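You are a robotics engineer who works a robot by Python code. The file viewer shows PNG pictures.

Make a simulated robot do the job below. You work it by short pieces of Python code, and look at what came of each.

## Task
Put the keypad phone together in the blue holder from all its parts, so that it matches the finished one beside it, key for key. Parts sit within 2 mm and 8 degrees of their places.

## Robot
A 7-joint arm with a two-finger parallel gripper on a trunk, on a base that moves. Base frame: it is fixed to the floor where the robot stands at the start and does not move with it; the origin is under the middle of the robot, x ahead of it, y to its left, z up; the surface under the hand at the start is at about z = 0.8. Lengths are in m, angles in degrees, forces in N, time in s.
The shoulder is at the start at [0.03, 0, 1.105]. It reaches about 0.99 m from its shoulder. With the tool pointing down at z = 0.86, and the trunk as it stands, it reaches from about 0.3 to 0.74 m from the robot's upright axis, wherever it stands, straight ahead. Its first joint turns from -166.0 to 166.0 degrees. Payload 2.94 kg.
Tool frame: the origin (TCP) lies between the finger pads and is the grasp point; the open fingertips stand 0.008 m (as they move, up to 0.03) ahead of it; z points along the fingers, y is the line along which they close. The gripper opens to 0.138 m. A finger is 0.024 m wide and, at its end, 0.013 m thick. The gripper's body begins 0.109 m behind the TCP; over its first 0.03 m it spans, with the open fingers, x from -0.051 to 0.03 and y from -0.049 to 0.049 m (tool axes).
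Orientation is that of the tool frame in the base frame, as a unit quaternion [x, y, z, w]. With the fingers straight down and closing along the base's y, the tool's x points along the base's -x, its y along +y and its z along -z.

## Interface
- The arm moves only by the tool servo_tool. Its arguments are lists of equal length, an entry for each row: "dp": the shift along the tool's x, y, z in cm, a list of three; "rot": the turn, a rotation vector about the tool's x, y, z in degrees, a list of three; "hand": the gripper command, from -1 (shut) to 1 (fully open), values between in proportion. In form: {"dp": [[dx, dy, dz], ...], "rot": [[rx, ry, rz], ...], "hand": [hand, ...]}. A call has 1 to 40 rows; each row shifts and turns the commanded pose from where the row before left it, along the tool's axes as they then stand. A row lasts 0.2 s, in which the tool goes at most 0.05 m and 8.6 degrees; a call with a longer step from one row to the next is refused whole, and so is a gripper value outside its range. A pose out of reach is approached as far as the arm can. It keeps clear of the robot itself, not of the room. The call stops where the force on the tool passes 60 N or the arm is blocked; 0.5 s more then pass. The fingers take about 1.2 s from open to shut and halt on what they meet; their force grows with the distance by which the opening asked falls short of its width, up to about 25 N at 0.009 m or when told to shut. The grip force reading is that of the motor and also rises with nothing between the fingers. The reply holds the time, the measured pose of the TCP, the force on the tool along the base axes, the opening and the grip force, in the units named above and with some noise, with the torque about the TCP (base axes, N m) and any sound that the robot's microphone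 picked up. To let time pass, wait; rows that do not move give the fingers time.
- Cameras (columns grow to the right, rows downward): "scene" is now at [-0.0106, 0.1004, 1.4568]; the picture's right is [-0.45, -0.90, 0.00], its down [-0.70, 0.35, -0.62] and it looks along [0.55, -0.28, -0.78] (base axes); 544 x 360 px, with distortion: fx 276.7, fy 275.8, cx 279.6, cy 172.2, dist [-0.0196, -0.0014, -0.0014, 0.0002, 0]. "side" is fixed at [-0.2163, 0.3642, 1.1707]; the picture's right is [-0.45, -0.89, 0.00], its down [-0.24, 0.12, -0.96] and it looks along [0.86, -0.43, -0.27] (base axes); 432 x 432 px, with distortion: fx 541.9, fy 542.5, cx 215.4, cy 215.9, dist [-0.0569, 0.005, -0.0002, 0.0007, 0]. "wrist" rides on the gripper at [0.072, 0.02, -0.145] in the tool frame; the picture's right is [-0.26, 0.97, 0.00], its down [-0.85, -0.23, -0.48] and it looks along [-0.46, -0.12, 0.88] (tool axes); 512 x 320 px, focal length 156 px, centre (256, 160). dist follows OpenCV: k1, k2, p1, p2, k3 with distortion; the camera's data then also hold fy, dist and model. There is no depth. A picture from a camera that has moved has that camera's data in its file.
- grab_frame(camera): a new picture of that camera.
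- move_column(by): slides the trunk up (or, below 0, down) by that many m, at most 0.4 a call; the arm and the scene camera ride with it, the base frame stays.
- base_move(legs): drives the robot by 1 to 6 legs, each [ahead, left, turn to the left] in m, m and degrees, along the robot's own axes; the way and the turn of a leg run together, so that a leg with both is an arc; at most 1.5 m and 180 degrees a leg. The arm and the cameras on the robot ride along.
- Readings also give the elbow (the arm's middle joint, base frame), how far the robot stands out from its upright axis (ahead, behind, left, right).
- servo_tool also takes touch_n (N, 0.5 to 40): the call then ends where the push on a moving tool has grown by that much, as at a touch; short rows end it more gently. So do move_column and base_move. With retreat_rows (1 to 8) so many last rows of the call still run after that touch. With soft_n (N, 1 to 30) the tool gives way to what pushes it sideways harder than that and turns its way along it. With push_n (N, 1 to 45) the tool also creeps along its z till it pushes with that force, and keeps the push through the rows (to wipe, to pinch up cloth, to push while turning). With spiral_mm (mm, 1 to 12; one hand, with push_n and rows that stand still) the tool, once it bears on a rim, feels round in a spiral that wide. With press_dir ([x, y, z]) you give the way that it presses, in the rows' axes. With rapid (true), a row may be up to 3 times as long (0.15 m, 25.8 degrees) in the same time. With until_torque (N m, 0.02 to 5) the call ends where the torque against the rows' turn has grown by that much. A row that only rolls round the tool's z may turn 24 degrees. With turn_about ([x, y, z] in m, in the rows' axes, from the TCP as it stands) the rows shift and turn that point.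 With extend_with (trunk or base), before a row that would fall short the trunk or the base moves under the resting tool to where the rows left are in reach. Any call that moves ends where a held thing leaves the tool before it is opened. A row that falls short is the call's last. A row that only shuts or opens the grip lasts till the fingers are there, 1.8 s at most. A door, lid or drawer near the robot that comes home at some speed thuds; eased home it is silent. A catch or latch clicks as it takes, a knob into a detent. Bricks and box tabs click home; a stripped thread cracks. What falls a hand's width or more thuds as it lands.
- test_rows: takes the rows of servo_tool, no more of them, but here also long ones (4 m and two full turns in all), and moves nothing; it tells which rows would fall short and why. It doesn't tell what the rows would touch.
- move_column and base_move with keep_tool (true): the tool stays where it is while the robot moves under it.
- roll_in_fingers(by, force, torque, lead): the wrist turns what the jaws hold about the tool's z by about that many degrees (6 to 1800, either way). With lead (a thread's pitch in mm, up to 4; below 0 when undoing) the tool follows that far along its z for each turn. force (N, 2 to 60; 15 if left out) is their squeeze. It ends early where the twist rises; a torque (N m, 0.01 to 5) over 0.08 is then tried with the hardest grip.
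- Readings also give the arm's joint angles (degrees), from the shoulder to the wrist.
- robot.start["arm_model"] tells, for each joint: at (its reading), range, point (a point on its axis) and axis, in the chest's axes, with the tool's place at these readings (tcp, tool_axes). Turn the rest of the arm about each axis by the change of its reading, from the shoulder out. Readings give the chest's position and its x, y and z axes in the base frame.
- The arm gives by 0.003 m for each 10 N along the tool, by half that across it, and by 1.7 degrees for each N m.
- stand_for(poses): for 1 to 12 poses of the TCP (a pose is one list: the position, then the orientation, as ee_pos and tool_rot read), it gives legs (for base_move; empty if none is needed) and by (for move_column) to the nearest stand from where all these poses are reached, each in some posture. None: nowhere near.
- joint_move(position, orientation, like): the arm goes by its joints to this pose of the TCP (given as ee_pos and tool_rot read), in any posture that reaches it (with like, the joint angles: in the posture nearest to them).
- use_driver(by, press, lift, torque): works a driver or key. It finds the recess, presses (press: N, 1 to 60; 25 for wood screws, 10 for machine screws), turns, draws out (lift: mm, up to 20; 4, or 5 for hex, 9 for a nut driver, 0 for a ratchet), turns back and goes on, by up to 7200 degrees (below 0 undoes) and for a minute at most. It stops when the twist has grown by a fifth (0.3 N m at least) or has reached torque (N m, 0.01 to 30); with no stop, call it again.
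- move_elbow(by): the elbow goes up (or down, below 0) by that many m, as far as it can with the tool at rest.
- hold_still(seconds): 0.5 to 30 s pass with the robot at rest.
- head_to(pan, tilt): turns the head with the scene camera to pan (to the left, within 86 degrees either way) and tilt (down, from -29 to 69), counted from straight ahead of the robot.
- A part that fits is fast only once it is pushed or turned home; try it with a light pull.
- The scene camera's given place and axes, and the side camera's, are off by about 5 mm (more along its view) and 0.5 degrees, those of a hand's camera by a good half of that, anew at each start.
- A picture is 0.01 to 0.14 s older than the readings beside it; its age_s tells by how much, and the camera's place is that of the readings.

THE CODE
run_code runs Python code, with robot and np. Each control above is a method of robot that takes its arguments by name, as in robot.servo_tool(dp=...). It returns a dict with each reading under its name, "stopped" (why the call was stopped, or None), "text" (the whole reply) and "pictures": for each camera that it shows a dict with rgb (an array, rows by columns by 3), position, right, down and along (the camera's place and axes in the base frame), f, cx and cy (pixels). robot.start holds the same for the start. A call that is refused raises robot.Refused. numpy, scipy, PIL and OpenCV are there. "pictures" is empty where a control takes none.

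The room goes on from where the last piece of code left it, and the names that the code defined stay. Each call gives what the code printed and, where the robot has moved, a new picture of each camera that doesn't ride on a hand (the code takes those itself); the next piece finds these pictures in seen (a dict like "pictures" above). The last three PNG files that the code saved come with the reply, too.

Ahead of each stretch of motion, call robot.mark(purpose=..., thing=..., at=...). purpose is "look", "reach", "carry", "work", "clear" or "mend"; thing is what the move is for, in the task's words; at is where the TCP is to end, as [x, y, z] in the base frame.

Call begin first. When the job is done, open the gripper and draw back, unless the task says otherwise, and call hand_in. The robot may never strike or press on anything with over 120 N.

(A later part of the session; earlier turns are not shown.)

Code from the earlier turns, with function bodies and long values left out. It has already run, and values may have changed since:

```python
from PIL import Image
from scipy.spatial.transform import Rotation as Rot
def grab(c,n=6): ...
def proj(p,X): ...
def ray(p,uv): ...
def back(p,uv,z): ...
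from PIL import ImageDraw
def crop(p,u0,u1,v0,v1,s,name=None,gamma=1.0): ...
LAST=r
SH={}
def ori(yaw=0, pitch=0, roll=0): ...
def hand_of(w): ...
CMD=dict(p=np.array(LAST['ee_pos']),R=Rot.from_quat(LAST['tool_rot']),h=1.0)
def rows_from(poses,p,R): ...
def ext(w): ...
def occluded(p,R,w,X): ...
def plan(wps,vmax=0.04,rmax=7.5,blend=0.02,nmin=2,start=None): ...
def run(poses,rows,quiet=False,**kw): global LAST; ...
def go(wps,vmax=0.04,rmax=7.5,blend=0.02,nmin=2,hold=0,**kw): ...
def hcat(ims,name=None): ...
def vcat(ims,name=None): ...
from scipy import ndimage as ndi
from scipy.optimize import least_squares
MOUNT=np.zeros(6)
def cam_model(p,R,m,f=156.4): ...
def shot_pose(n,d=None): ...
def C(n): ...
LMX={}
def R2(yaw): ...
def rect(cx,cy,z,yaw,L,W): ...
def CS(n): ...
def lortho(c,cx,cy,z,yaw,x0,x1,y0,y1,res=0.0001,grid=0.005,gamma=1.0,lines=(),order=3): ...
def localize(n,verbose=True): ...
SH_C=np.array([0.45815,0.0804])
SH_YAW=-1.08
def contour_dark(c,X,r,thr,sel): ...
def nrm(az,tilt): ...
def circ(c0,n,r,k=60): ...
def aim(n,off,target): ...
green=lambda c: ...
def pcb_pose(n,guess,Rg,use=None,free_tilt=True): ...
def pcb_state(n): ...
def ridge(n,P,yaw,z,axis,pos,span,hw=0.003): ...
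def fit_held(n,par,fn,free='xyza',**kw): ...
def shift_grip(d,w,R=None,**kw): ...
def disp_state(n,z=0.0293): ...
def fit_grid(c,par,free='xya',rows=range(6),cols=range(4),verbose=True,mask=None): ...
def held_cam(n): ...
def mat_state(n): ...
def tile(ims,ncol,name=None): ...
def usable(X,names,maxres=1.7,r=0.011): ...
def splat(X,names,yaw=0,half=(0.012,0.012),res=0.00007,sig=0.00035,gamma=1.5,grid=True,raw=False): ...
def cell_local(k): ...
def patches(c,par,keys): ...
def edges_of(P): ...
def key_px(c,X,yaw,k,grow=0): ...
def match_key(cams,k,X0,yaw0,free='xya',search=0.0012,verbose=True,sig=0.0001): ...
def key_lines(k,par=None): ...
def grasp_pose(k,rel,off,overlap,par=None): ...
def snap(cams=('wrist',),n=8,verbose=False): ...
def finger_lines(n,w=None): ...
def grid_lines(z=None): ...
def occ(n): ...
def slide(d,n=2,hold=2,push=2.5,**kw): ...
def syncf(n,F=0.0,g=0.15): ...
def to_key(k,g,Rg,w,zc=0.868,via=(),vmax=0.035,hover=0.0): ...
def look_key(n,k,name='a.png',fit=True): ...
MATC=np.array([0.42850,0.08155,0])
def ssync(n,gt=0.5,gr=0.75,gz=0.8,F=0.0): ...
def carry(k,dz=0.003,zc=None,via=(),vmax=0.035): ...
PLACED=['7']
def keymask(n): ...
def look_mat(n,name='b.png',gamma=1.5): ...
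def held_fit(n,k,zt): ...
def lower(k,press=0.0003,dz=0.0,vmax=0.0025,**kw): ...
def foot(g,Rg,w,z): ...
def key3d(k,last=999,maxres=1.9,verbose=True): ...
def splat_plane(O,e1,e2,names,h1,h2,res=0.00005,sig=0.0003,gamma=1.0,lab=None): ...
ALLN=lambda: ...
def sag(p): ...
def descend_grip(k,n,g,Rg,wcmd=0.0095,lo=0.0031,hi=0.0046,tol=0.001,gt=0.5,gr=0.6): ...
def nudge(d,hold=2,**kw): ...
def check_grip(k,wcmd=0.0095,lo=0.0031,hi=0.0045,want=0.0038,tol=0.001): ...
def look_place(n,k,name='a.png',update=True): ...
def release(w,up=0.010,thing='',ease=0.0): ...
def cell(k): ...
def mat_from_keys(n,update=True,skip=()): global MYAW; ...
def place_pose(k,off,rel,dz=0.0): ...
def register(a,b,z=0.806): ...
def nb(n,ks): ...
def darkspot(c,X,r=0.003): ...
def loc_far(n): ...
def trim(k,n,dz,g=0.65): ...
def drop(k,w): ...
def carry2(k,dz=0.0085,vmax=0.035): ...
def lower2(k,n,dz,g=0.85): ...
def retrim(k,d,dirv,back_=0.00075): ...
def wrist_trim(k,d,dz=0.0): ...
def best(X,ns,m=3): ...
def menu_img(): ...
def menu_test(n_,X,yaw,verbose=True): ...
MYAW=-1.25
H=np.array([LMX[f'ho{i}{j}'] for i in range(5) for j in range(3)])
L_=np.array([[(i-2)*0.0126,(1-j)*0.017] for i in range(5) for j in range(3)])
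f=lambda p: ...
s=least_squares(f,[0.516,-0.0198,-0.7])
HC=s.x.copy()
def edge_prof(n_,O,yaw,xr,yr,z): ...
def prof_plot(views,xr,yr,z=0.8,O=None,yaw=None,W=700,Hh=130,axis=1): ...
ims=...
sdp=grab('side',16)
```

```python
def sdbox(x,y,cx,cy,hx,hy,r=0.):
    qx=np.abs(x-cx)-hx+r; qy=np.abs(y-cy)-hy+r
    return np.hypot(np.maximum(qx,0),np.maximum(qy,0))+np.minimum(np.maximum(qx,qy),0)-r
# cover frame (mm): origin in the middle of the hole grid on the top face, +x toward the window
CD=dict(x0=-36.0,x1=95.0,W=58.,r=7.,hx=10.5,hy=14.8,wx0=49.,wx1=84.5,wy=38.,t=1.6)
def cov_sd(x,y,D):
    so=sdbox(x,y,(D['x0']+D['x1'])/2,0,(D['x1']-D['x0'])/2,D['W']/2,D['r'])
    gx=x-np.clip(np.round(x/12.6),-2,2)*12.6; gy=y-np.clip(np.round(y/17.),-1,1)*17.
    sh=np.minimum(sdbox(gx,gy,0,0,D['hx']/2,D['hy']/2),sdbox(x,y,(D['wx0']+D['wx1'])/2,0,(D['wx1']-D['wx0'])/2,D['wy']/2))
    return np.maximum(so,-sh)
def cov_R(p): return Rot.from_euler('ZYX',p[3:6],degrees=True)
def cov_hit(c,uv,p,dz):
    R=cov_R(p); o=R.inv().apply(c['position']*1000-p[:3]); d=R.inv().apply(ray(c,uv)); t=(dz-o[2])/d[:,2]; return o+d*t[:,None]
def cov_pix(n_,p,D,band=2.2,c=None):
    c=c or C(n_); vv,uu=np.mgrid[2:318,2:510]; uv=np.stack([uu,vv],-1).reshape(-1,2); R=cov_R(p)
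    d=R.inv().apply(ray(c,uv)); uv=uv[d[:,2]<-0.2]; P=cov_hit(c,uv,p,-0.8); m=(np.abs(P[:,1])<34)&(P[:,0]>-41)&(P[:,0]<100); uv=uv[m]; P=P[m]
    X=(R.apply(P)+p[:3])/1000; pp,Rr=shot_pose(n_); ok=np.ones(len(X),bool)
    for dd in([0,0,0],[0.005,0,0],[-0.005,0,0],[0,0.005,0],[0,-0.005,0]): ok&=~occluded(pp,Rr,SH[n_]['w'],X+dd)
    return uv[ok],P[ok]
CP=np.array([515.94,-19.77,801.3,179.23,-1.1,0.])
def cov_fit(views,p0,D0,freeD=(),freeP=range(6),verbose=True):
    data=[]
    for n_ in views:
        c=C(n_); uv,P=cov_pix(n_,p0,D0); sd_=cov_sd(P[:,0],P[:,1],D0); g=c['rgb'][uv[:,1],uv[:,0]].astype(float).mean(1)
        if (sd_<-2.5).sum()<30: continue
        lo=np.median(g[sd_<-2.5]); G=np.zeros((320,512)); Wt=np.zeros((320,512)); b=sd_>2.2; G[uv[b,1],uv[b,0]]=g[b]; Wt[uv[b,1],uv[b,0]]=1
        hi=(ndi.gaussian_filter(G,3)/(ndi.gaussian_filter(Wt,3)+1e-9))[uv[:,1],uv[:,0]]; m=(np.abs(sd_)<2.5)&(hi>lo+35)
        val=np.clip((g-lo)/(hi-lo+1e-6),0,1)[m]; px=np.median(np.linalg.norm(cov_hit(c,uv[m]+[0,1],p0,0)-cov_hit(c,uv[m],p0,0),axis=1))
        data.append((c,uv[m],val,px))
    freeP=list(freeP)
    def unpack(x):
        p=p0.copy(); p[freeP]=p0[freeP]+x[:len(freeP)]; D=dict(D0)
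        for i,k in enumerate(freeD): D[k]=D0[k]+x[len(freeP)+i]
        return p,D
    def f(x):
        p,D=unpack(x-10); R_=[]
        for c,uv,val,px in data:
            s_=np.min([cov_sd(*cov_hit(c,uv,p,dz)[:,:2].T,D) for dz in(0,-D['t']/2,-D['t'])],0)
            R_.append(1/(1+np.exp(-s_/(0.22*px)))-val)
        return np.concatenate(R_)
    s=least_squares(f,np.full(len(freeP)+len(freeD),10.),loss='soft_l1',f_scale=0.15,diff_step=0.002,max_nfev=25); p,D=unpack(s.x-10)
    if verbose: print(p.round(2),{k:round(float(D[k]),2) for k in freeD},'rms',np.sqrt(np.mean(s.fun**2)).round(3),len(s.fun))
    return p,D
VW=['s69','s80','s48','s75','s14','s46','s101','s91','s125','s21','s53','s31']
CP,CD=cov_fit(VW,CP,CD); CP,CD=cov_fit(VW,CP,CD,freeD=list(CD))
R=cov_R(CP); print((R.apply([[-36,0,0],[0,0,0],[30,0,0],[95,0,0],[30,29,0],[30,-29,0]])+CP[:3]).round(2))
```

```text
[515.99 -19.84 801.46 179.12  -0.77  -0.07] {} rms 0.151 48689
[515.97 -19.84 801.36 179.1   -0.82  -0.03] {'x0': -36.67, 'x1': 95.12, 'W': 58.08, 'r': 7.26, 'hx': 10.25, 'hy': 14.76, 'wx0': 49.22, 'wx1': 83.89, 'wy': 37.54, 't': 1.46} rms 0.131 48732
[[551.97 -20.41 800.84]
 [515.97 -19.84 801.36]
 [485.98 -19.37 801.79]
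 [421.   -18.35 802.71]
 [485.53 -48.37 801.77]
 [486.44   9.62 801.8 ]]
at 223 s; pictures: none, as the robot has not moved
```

```python
print(SH_C,SH_YAW)
Xs=np.array([0.49,0.08,0.823]); us=sorted(usable(Xs,ALLN(),r=0.025),key=lambda t:t[1]); print([(a,round(float(b),2),(C(a)['position']*1000).round().astype(int).tolist()) for a,b in us])
sel=[a for a,b in us]
def shv(n_,z=0.823,g=1.0): 
    I=lortho(C(n_),SH_C[0],SH_C[1],z,SH_YAW,-0.072,0.072,-0.036,0.036,res=0.00018,grid=0.01,gamma=g); ImageDraw.Draw(I).text((30,20),n_,fill=(255,255,0)); return I
hcat([shv(n_) for n_ in sel[:4]]).save('a.png')
hcat([shv(n_) for n_ in sorted(sel,key=lambda a:-int(a[1:]))[:4]]).save('b.png')
```

```text
[0.45815 0.0804 ] -1.08
[('s60', 0.97, [621, 22, 975]), ('s59', 0.97, [621, 22, 975]), ('s57', 0.98, [621, 22, 977]), ('s101', 0.98, [495, 59, 1001]), ('s100', 0.98, [495, 59, 1001]), ('s102', 0.98, [495, 58, 1001]), ('s58', 0.99, [621, 22, 978]), ('s99', 1.01, [496, 58, 1005]), ('s56', 1.02, [621, 24, 982]), ('s80', 1.08, [467, 216, 975]), ('s81', 1.08, [466, 215, 974]), ('s91', 1.08, [518, 41, 996]), ('s90', 1.1, [517, 41, 1000]), ('s79', 1.12, [468, 216, 982]), ('s96', 1.13, [529, 41, 996]), ('s48', 1.13, [457, 177, 981]), ('s49', 1.14, [457, 178, 981]), ('s95', 1.14, [530, 42, 998]), ('s94', 1.15, [530, 40, 1000]), ('s31', 1.22, [421, 103, 994]), ('s32', 1.22, [421, 103, 995]), ('s33', 1.22, [420, 103, 994]), ('s34', 1.23, [419, 103, 994]), ('s30', 1.23, [421, 102, 996]), ('s47', 1.25, [393, 36, 999]), ('s46', 1.25, [393, 36, 999]), ('s45', 1.27, [393, 34, 1001]), ('s8', 1.37, [386, 103, 987]), ('s107', 1.38, [382, 13, 1001]), ('s108', 1.38, [382, 13, 1001]), ('s6', 1.39, [387, 103, 992]), ('s111', 1.39, [381, 12, 1001]), ('s110', 1.39, [381, 12, 1001]), ('s109', 1.39, [380, 12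, 1001]), ('s7', 1.39, [386, 103, 992]), ('s106', 1.4, [380, 13, 1005]), ('s5', 1.42, [388, 103, 1000]), ('s25', 1.46, [375, 103, 992]), ('s27', 1.47, [374, 103, 992]), ('s26', 1.47, [374, 103, 992]), ('s24', 1.49, [374, 103, 998])]
at 223 s; pictures: a.png, b.png
```

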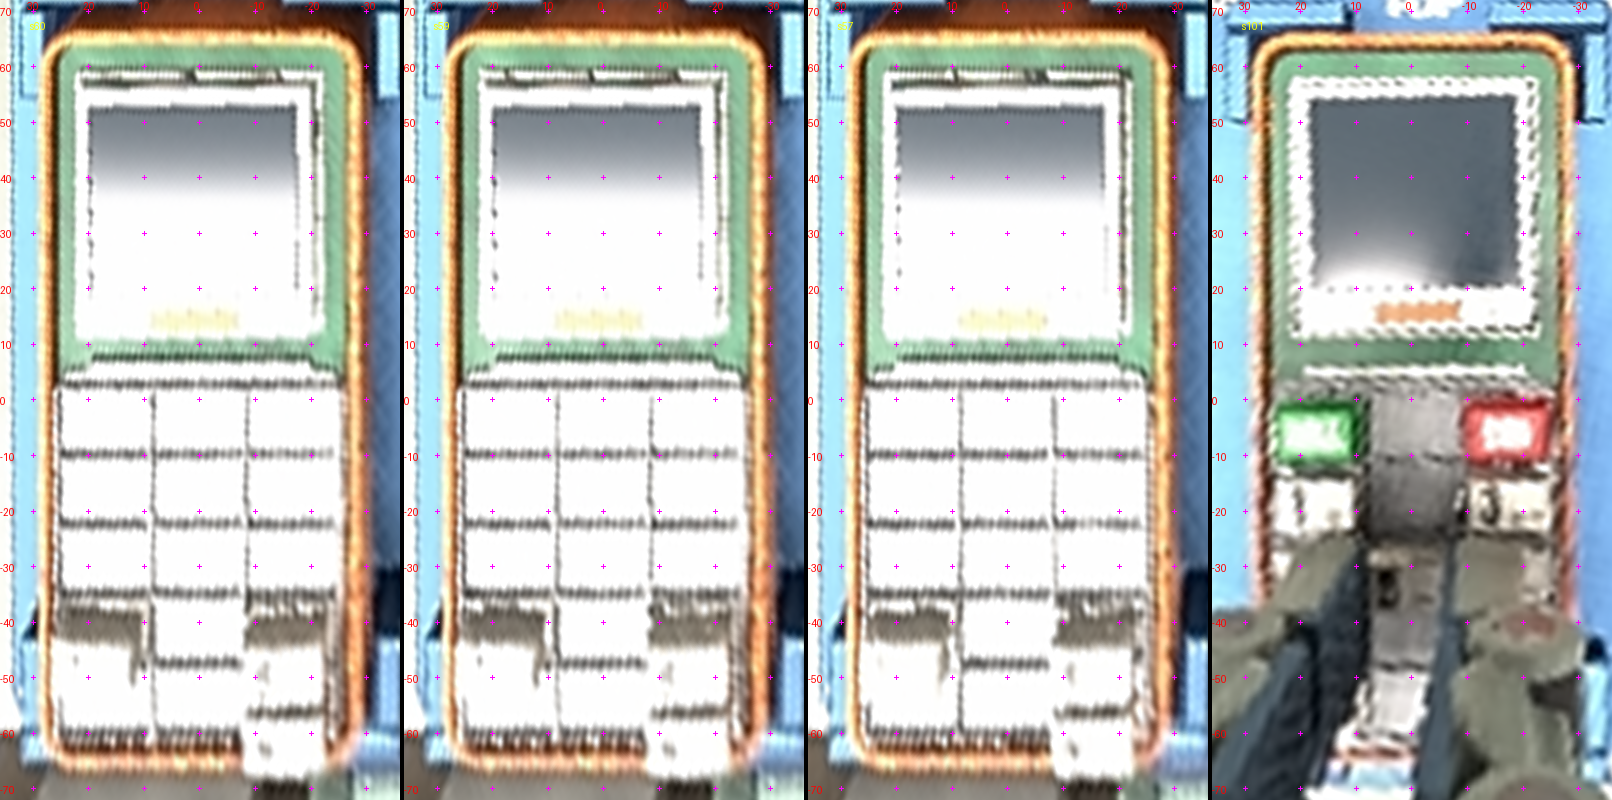

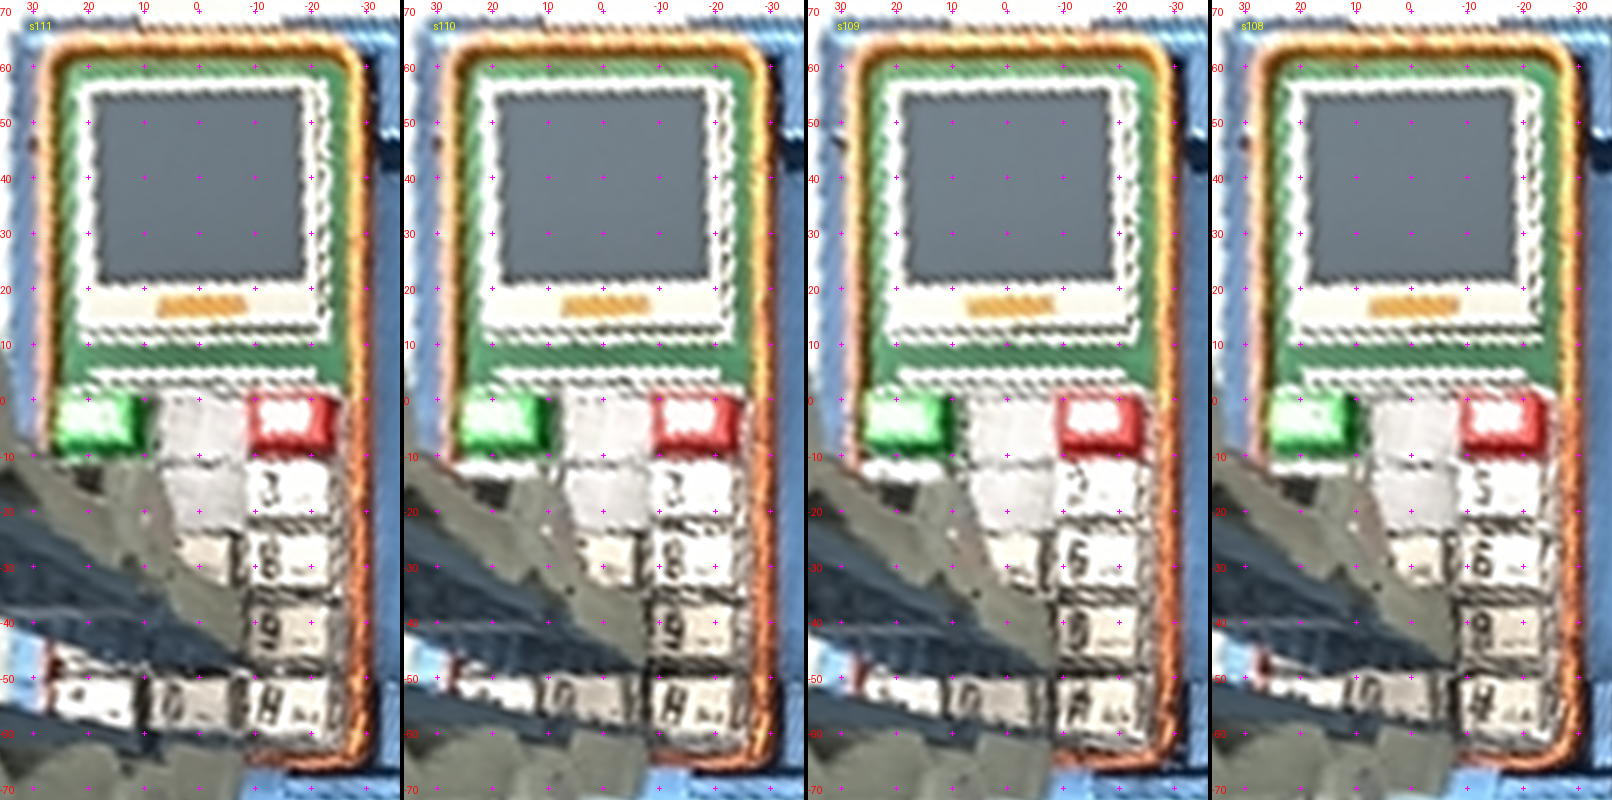

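```python
for n_ in('s131','s132','s133','s134','s137'):
    print(n_,end=' '); nb(n_,['MENU','END','2','3','5']); print()
X=np.r_[cell('MENU')[:2],0.8277]
menu_test('s131',X,MYAW)
Rc=cov_R(CP); gc=(Rc.apply([45,0,0])+CP[:3])/1000; Rg=ori(CP[3]); print(gc)
ims=[lortho(C(n_),0.486,-0.02,0.799,0,-0.08,0.08,-0.08,0.08,res=0.00025,grid=0.02,gamma=1.0,lines=foot(gc,Rg,0.066,0.799)) for n_ in('s69','s101')]
hcat(ims).save('a.png')
ims=[lortho(C(n_),*cell('MENU')[:2],0.8277,MYAW,-0.02,0.012,-0.012,0.028,res=0.00008,grid=0,gamma=1.0,lines=[rect(*cell(kk)[:2],0.8277,MYAW,0.0086,0.0128) for kk in('MENU','2','CALL','1')]) for n_ in('s131','s132','s137')]
hcat(ims).save('b.png')
```

```text
s131 MENU [0.26 0.66] 0.39; END [ 0.46 -2.82] 0.92; 2 [-0.22  0.08] 0.29; 3 [-0.23  0.25] 0.23; 5 [-0.05  0.01] 0.35; 
s132 MENU [ 0.56 -0.11] 0.56; END [0.09 0.22] 0.47; 2 [ 0.14 -0.37] 0.22; 3 [ 0.05 -0.  ] 0.17; 5 [ 0.02 -0.31] 0.25; 
s133 MENU [0.83 0.06] 0.53; END [0.1  0.36] 0.44; 2 [ 0.07 -0.22] 0.44; 3 [ 0.01 -0.01] 0.21; 5 [ 0.2  -0.26] 0.42; 
s134 MENU [0.9  0.14] 0.52; END [0.2 0.3] 0.48; 2 [ 0.13 -0.23] 0.48; 3 [ 0.07 -0.03] 0.25; 5 [ 0.12 -0.26] 0.3; 
s137 MENU [ 0.62 -2.38] 0.42; END [0.11 0.45] 0.36; 2 [-0.02  0.27] 0.82; 3 [-0.24  0.17] 0.76; 5 [ 0.12 -0.09] 0.38; 
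s131 upright 19.0 0.4 [ 0.16  0.78 10.58  4.52 -0.71  0.63  1.5 ]
s131 turned 17.6 0.55 [ 0.24  1.02 11.12  4.72 -0.23  0.5   1.77]
[ 0.47098512 -0.01913748  0.80200004]
at 223 s; pictures: a.png, b.png
```

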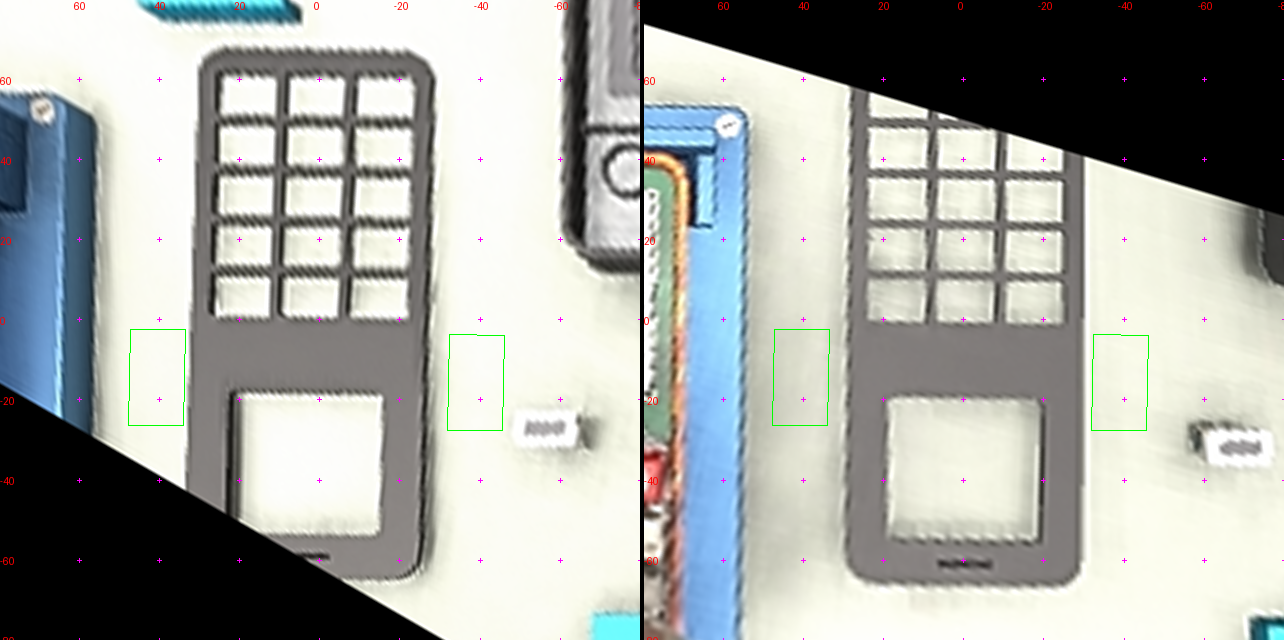

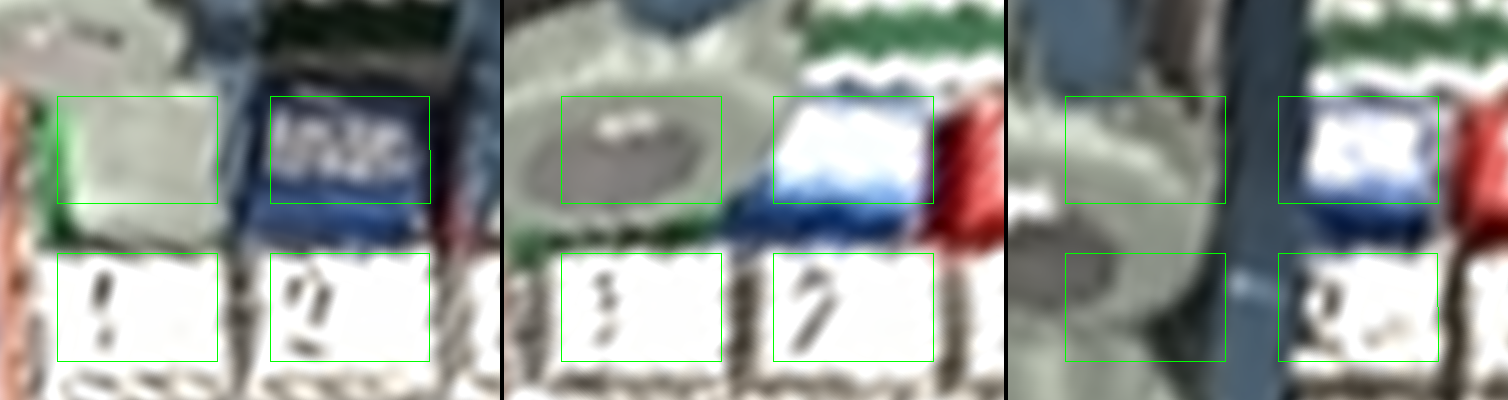

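```python
print(LAST['joint angles'])
gh=np.r_[gc[:2],0.84]
def tr(wps): 
    poses,rows=plan(wps,vmax=0.04,rmax=7.5,blend=0.01); print(len(poses),robot.test_rows(**rows)['text'])
p0=CMD['p'].copy()
tr([(p0+[0,0,0.015],None,None),(np.array([0.44,0.04,0.872]),ori(-90),None),(np.r_[gc[:2],0.865],ori(-180.9),None),(gh,None,None)])
tr([(p0+[0,0,0.015],None,None),(np.array([0.44,0.04,0.872]),ori(90),None),(np.r_[gc[:2],0.865],ori(179.1),None),(gh,None,None)])
K=np.array([np.r_[cell(k)[:2],0.8277] for k in('CALL','MENU','END','2','8','0')])
for nme,p,R,w in(('hover179',np.r_[gc[:2],0.84],ori(179.1),0.066),('high179',np.r_[gc[:2],0.87],ori(179.1),0.066),('mid135',np.array([0.455,0.01,0.87]),ori(135),0.05),('mid150',np.array([0.455,0.0,0.87]),ori(150),0.05),('mid30',np.array([0.47,0.06,0.87]),ori(15),0.02),('m45',np.array([0.44,0.05,0.87]),ori(-45),0.03)):
    c=cam_model(p,R,MOUNT); print(nme,[bool(np.any(occluded(p,R,w,k+np.array([[0,0,0],[0.005,0.007,0],[-0.005,0.007,0],[0.005,-0.007,0],[-0.005,-0.007,0]])))) for k in K],proj(c,K[1]).round(),round(float(np.linalg.norm(back(c,proj(c,K[1])+[1,0],0.8277)-K[1]))*1000,2),(c['position']*1000).round())
```

```text
[-75.3, 27.9, -52.0, 137.7, 43.9, 31.8, -11.0]
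27 every row is in reach
28 every row is in reach
hover179 [True, True, True, True, True, True] [181. 184.] 1.24 [543. -42. 984.]
high179 [True, True, True, True, True, True] [190. 171.] 1.41 [ 543.  -42. 1014.]
mid135 [True, True, True, True, False, False] [231. 181.] 1.47 [ 491.  -56. 1014.]
mid150 [True, True, True, True, True, False] [216. 179.] 1.45 [ 507.  -55. 1014.]
mid30 [False, True, False, False, False, False] [271. 129.] 1.23 [ 395.   62. 1014.]
m45 [False, True, True, False, False, False] [276. 126.] 1.22 [ 404.  116. 1014.]
at 223 s; pictures: scene, side
```

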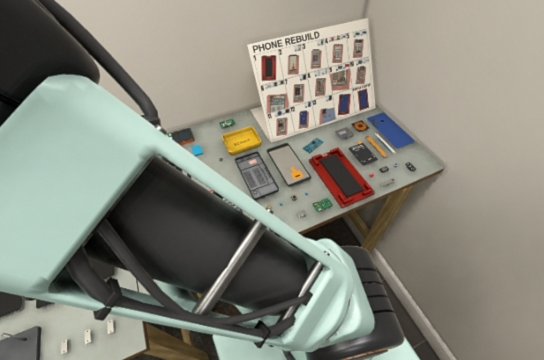

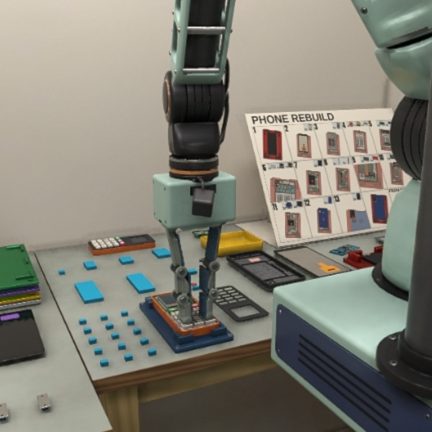

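```python
robot.mark(purpose='reach',thing='front cover',at=[float(gc[0]),float(gc[1]),0.8293])
p0=CMD['p'].copy()
r=go([(p0+[0,0,0.011],None,None),(np.array([0.443,0.028,0.868]),ori(-85),hand_of(0.04))],vmax=0.035,rmax=8,blend=0.008)
n=snap(verbose=True); mat_from_keys(n,False,skip=('MENU',))
c=C(n); L=[rect(*cell(kk)[:2],0.8277,MYAW,0.0086,0.0128) for kk in PLACED]
hcat([lortho(c,MATC[0],MATC[1],0.8277,SH_YAW,-0.04,0.04,-0.033,0.033,res=0.0001,grid=0,gamma=1.0,lines=L),lortho(c,MATC[0],MATC[1],0.8277,SH_YAW,-0.04,0.04,-0.033,0.033,res=0.0001,grid=0,gamma=1.5)]).save('a.png')
```

```text
t=226.5 rows=13 ee=[0.4441, 0.0284, 0.8684] err_mm=[1.1 0.4 0.4] err_deg=[0.32 0.01 0.11] F=[0.1, 0.5, 0.3] T=[0.0, 0.01, 0.0] w=0.039 gf=0.1 stop=None joints allow a turn about the tool's z of: [130.0, -340.0]
   q [-77.4, 40.1, -70.4, 135.9, 58.3, 45.8, 48.9] chest [0.1, -0.07, 1.1062]
loc s138 8 med px 0.07 [-0.32 -0.97 -0.67] [-0.03  0.01  0.06]
s138 vision [442.73  28.84 869.15] [  0.25   0.29 -85.03] | cam reading [443.05  29.81 869.82] [  0.28   0.31 -85.09] | ee [444.1  28.4 868.4] [  0.25   0.25 -84.89]
7 [ 0.11 -0.08] 0.35; # [-0.14  0.01] 0.38; 9 [0.1  0.12] 0.25; 6 [ 0.06 -0.04] 0.18; * [ 0.12 -0.09] 0.09; 4 [-0.14 -0.17] 0.34; 1 [ 0.08 -0.05] 0.29; CALL [0.04 0.01] 0.37; 3 [-0.04  0.07] 0.36; END [0.01 0.37] 0.32; 5 [ 0.01 -0.03] 0.2; 0 [-0.13  0.17] 0.43; 2 [ 0.11 -0.05] 0.44; MENU [0.27 0.56] 0.27; 8 [0.45 0.04] 0.3; 
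mat shift [-0.33  0.06  0.22] now [428.55  81.2 ] -1.25
at 227 s; pictures: scene, side, a.png
```

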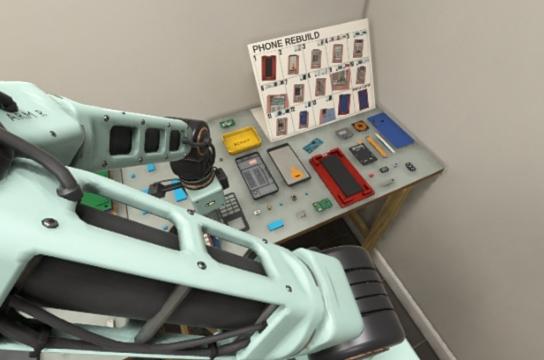

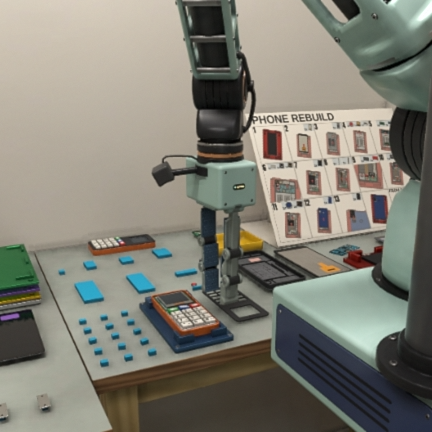

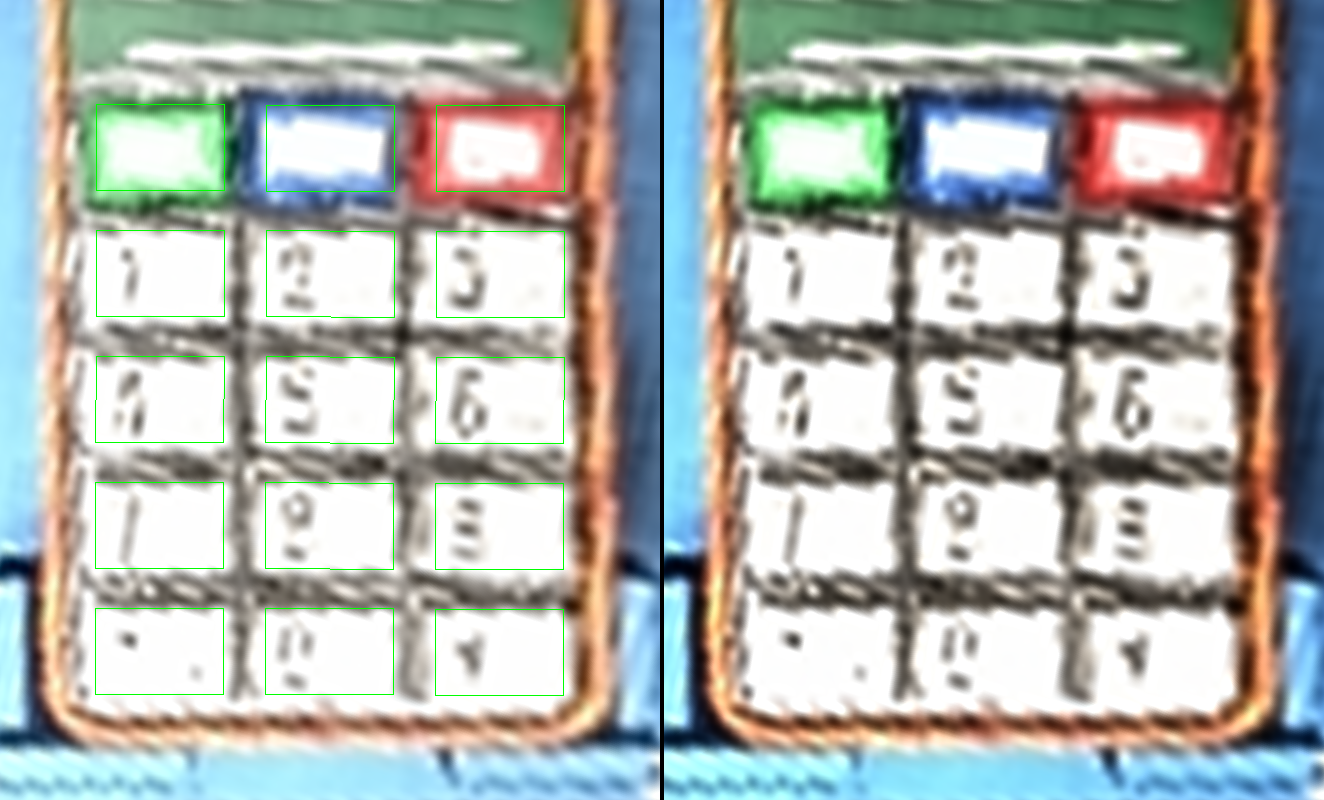

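```python
MATC[:2]=[0.42835,0.0812]; MYAW=-1.1
tm=cell('MENU')+[0.005,-0.002,0.8578]; robot.mark(purpose='mend',thing='key MENU',at=tm.tolist())
ssync(n,gt=0.3,gr=0.3,gz=0.6)
r=go([(np.r_[tm[:2],0.866],ori(-181),hand_of(0.023)),(tm,None,None)],vmax=0.02,rmax=8,blend=0.004,touch_n=3)
n=snap(verbose=True); mat_from_keys(n,False,skip=('MENU',))
def keyview(n,name='a.png',z=0.8277):
    c=C(n); L=[rect(*cell(kk)[:2],z,MYAW,0.0086,0.0128) for kk in PLACED]
    hcat([lortho(c,MATC[0],MATC[1],z,SH_YAW,-0.04,0.04,-0.033,0.033,res=0.0001,grid=0,gamma=1.0,lines=L),lortho(c,MATC[0],MATC[1],z,SH_YAW,-0.04,0.04,-0.033,0.033,res=0.0001,grid=0,gamma=1.0)]).save(name)
keyview(n)
```

```text
err xyz [-0.27  0.84  1.15] rad/tan -0.03 0.88 [ 0.35  0.04 -0.03]
t=229.9 rows=15 ee=[0.4584, 0.0779, 0.8578] err_mm=[-0.1 -0.8  0. ] err_deg=[-0.   -0.11 -0.26] F=[-0.7, -0.7, 1.1] T=[0.01, -0.04, 0.02] w=0.0234 gf=0.1 stop=None joints allow a turn about the tool's z of: [30.0, -360.0]
   q [-85.8, 58.4, -77.7, 130.3, 71.5, 61.4, 145.0] chest [0.0999, -0.07, 1.1063]
loc s139 25 med px 0.05 [-2.23 -0.58 -0.3 ] [ 0.02 -0.06  0.  ]
s139 vision [457.65  78.95 857.67] [ -0.41  -0.15 178.76] | cam reading [459.88  79.53 857.97] [ -0.32  -0.11 178.76] | ee [458.4  77.9 857.8] [ -0.18  -0.   178.74]
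5 [ 0.05 -0.13] 0.14; 0 [-0.31  0.23] 0.49; 2 [-0.08  0.02] 0.33; MENU [-0.33  1.07] 0.4; 8 [ 0.47 -0.05] 0.44; 
mat shift [-0.24 -0.08 -0.25] now [428.35  81.2 ] -1.1
at 230 s; pictures: scene, side, a.png
```

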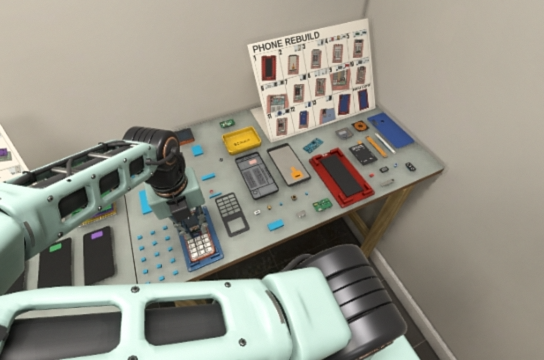

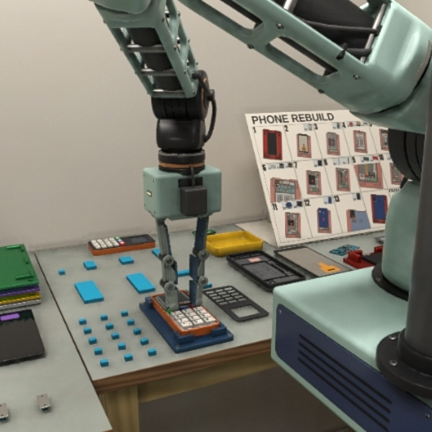

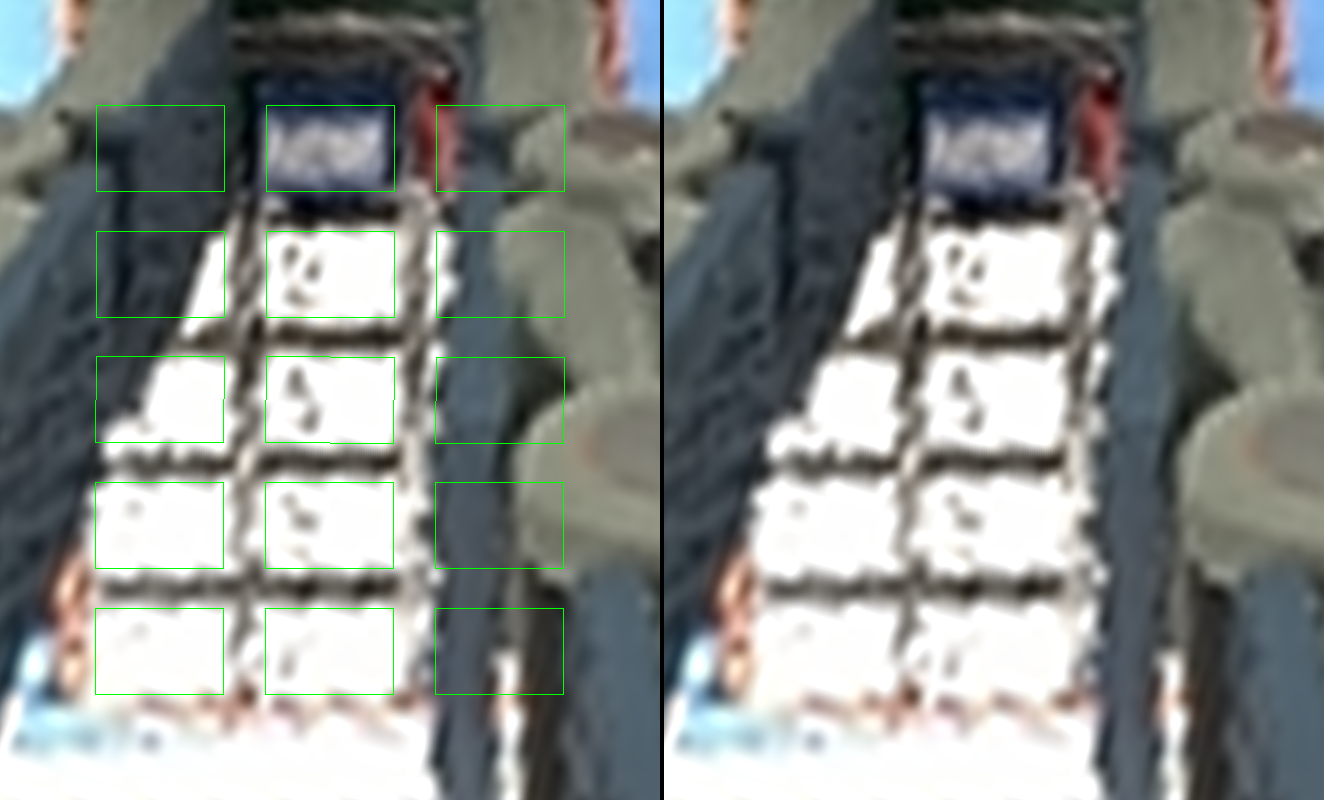

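```python
poses=[(CMD['p'],CMD['R'],hand_of(w)) for w in(0.0185,0.0135)]
r=run(poses,rows_from(poses,CMD['p'],CMD['R']),quiet=True)
n=snap(verbose=True); nb(n,['MENU','2','5','8','0']); keyview(n)
```

```text
t=230.9 rows=2 ee=[0.4583, 0.078, 0.8577] err_mm=[-0.2 -0.7 -0.1] err_deg=[ 0.11 -0.12 -0.26] F=[-0.5, 0.3, 0.3] T=[-0.01, -0.01, 0.01] w=0.013 gf=0.1 stop=None mean force: [0.01, 0.13, 0.32] joints allow a turn about the tool's z of: [30.0, -360.0]
loc s140 25 med px 0.05 [-2.3  -0.45 -0.35] [ 0.03 -0.04  0.01]
s140 vision [457.53  79.17 857.54] [ -0.36  -0.17 178.79] | cam reading [459.83  79.62 857.89] [ -0.3   -0.13 178.79] | ee [458.3  78.  857.7] [ -0.18  -0.18 178.74]
MENU [-0.48 -0.2 ] 0.54; 2 [-0.58 -0.57] 0.3; 5 [-0.3 -0.6] 0.26; 8 [ 0.27 -0.09] 0.77; 0 [-0.26 -0.41] 0.48;
at 231 s; pictures: scene, side, a.png
```

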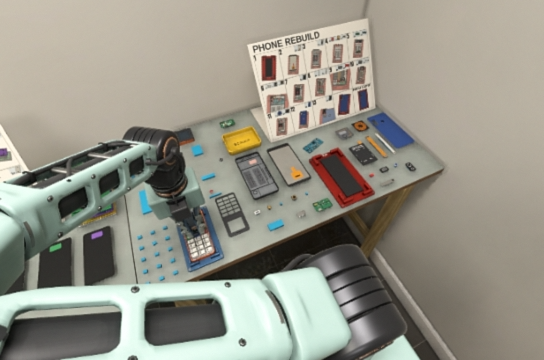

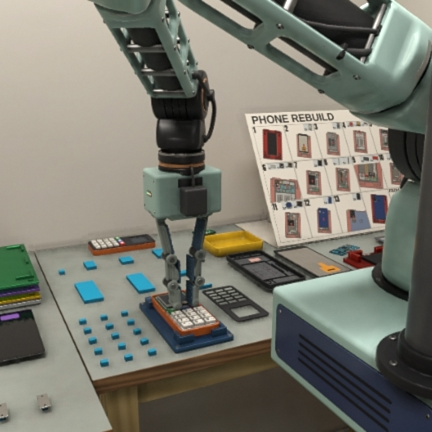

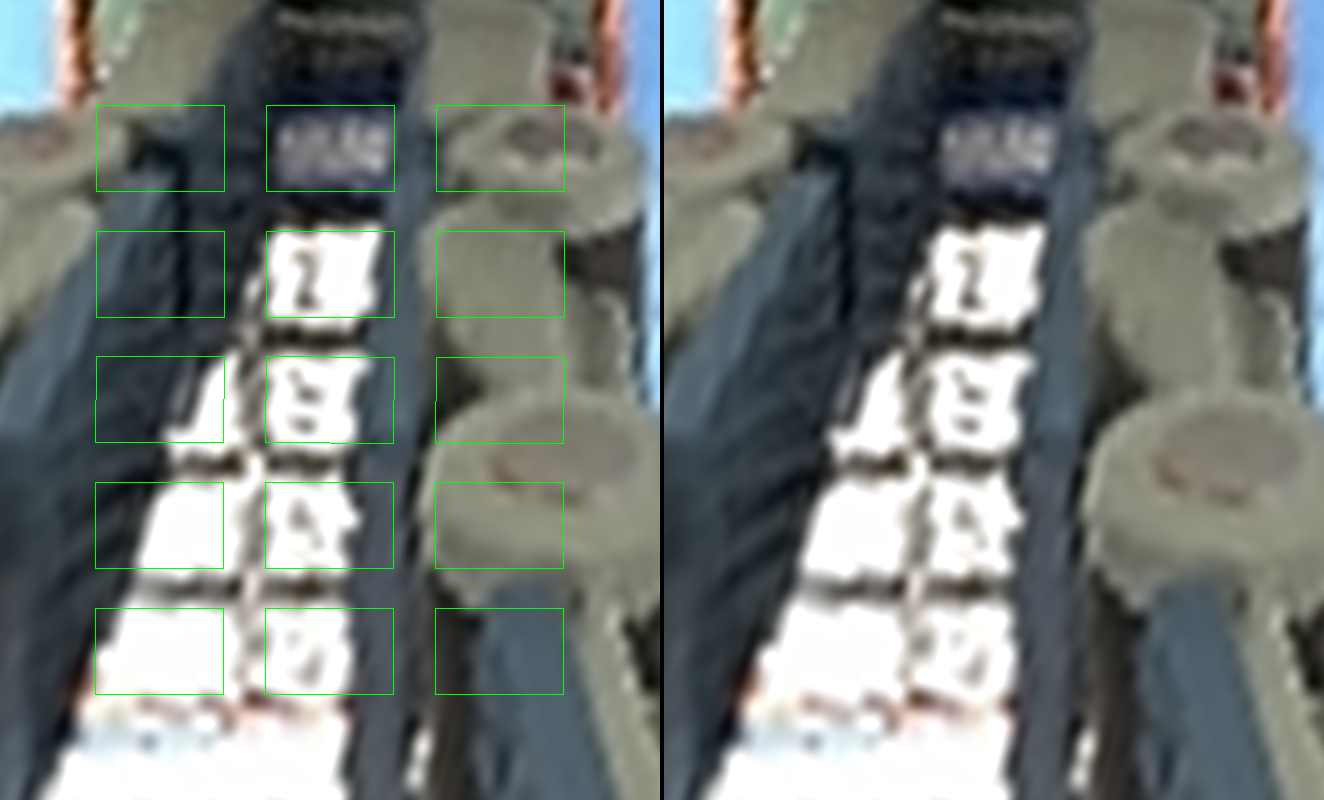

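```python
X=np.r_[cell('MENU')[:2],0.8277]
ims=[lortho(C(n_),*X[:2],0.8277,MYAW,-0.018,0.012,-0.012,0.012,res=0.00004,grid=0.002,gamma=0.6) for n_ in('s139','s140')]
hcat(ims).save('a.png')
for n_ in('s139','s140'): menu_test(n_,X,MYAW)
hcat([prof_plot(['s139','s140'],(-0.0015,0.0015),(-0.012,0.012),z=0.8277,O=X[:2],yaw=MYAW,Hh=260),prof_plot(['s139','s140'],(-0.012,0.012),(-0.004,0.003),z=0.8277,O=X[:2],yaw=MYAW,Hh=260,axis=0)]).save('b.png')
```

```text
s139 upright 18.0 0.55 [-0.27  0.54 11.1   4.95  0.46  0.69  1.71]
s139 turned 18.0 0.55 [-0.23  0.91 11.5   4.94  0.81  0.68  1.72]
s140 upright 17.4 0.55 [-0.12 -0.76 10.68  4.93  0.51  0.53  1.41]
s140 turned 15.6 0.55 [-0.08 -0.37 10.41  5.11  0.48  0.47  1.53]
at 231 s; pictures: a.png, b.png
```

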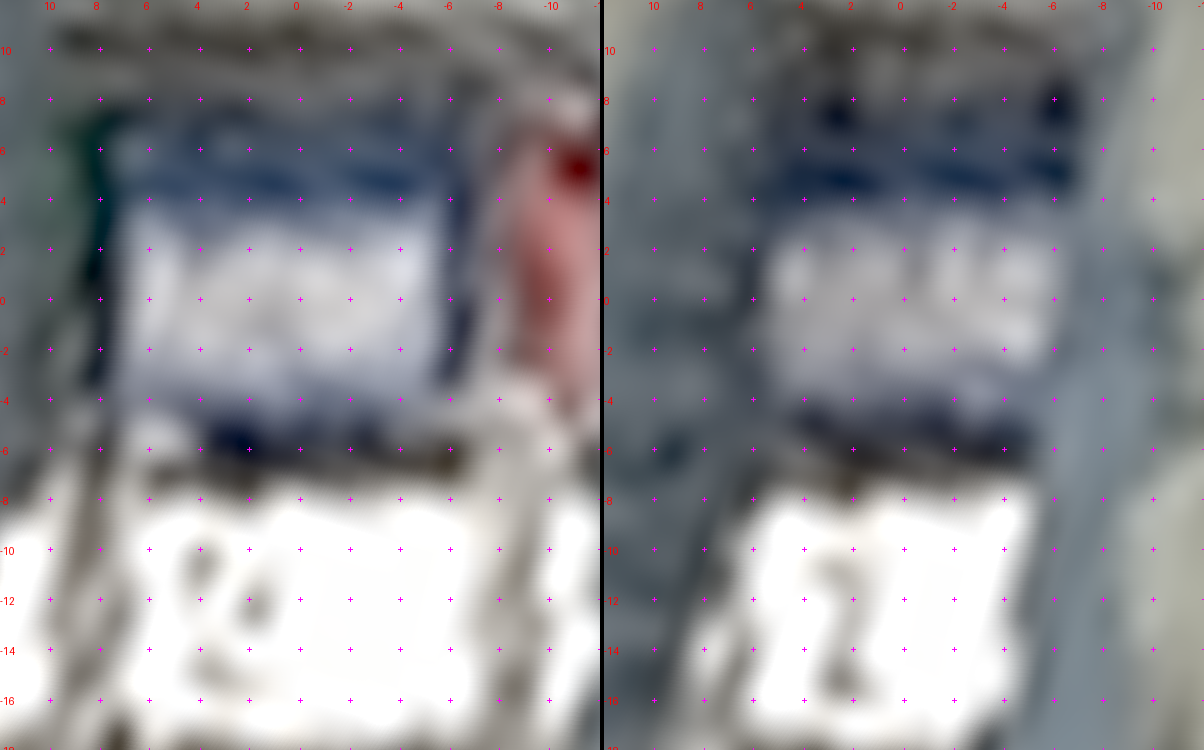

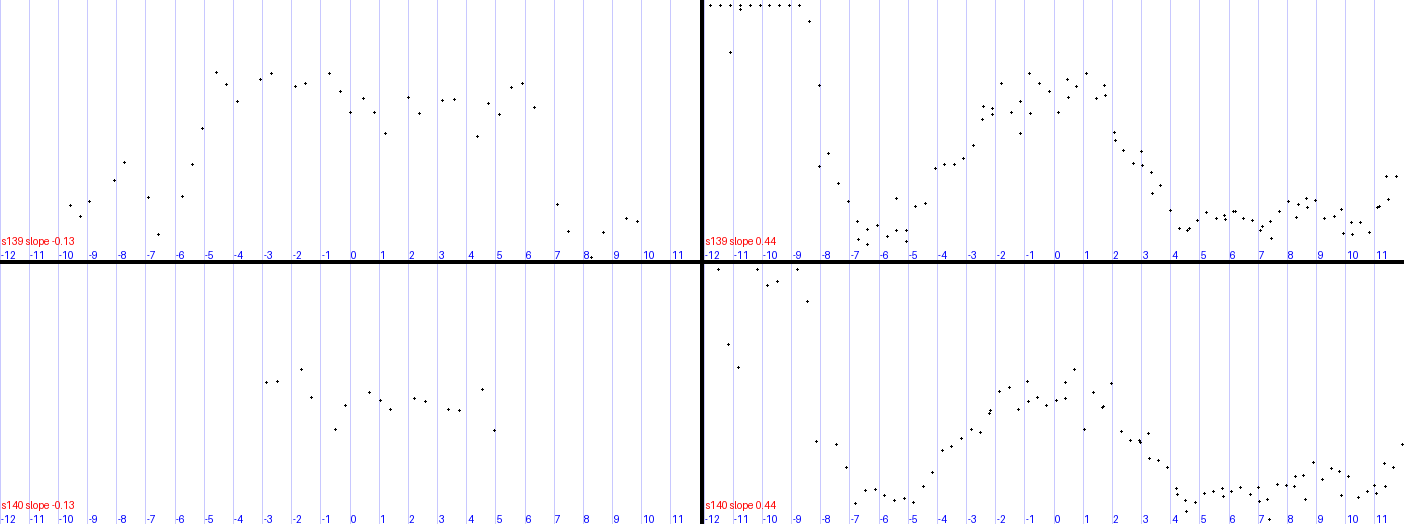

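```python
robot.mark(purpose='reach',thing='front cover',at=[float(gc[0]),float(gc[1]),0.8293])
p0=CMD['p'].copy()
r=go([(p0+[0,0,0.004],None,None),(p0+[0.001,-0.004,0.010],None,hand_of(0.05))],vmax=0.02,blend=0.002,quiet=True)
n=snap(verbose=True); mat_from_keys(n,True,skip=('MENU',)); keyview(n)
menu_test(n,np.r_[cell('MENU')[:2],0.8277],MYAW)
```

```text
t=231.9 rows=3 ee=[0.4597, 0.075, 0.8683] err_mm=[0.2 0.3 0.5] err_deg=[ 0.11 -0.23 -0.26] F=[-0.8, 1.1, -0.3] T=[-0.02, 0.01, -0.01] w=0.0493 gf=0.0 stop=None joints allow a turn about the tool's z of: [30.0, -360.0]
loc s141 24 med px 0.06 [-1.76 -0.91  1.67] [ 0.13 -0.06 -0.  ]
s141 vision [458.77  75.16 867.59] [ -0.53  -0.07 178.8 ] | cam reading [460.53  76.07 865.93] [ -0.43   0.13 178.8 ] | ee [459.7  75.  868.3] [ -0.36  -0.18 178.74]
7 [ 0.46 -0.31] 0.38; 9 [ 0. -0.] 0.18; 6 [0.1  0.11] 0.27; 4 [ 0.03 -0.03] 0.25; 1 [-0.09 -0.08] 0.07; CALL [-0.09 -0.04] 0.37; 3 [-0.13  0.07] 0.3; END [0.05 0.38] 0.2; 5 [ 0.09 -0.16] 0.18; 2 [-0.02 -0.01] 0.14; MENU [0.07 0.33] 0.25; 8 [0.15 0.11] 0.44; 
mat shift [-0.41 -0.65  0.24] now [427.94  80.55] -0.86
s141 upright 9.4 0.4 [ 0.29  0.16 10.58  3.89  0.54  1.45  8.15]
s141 turned 12.1 0.4 [ 0.37  0.43 10.25  4.03  0.21  1.47  8.4 ]
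at 232 s; pictures: scene, side, a.png
```

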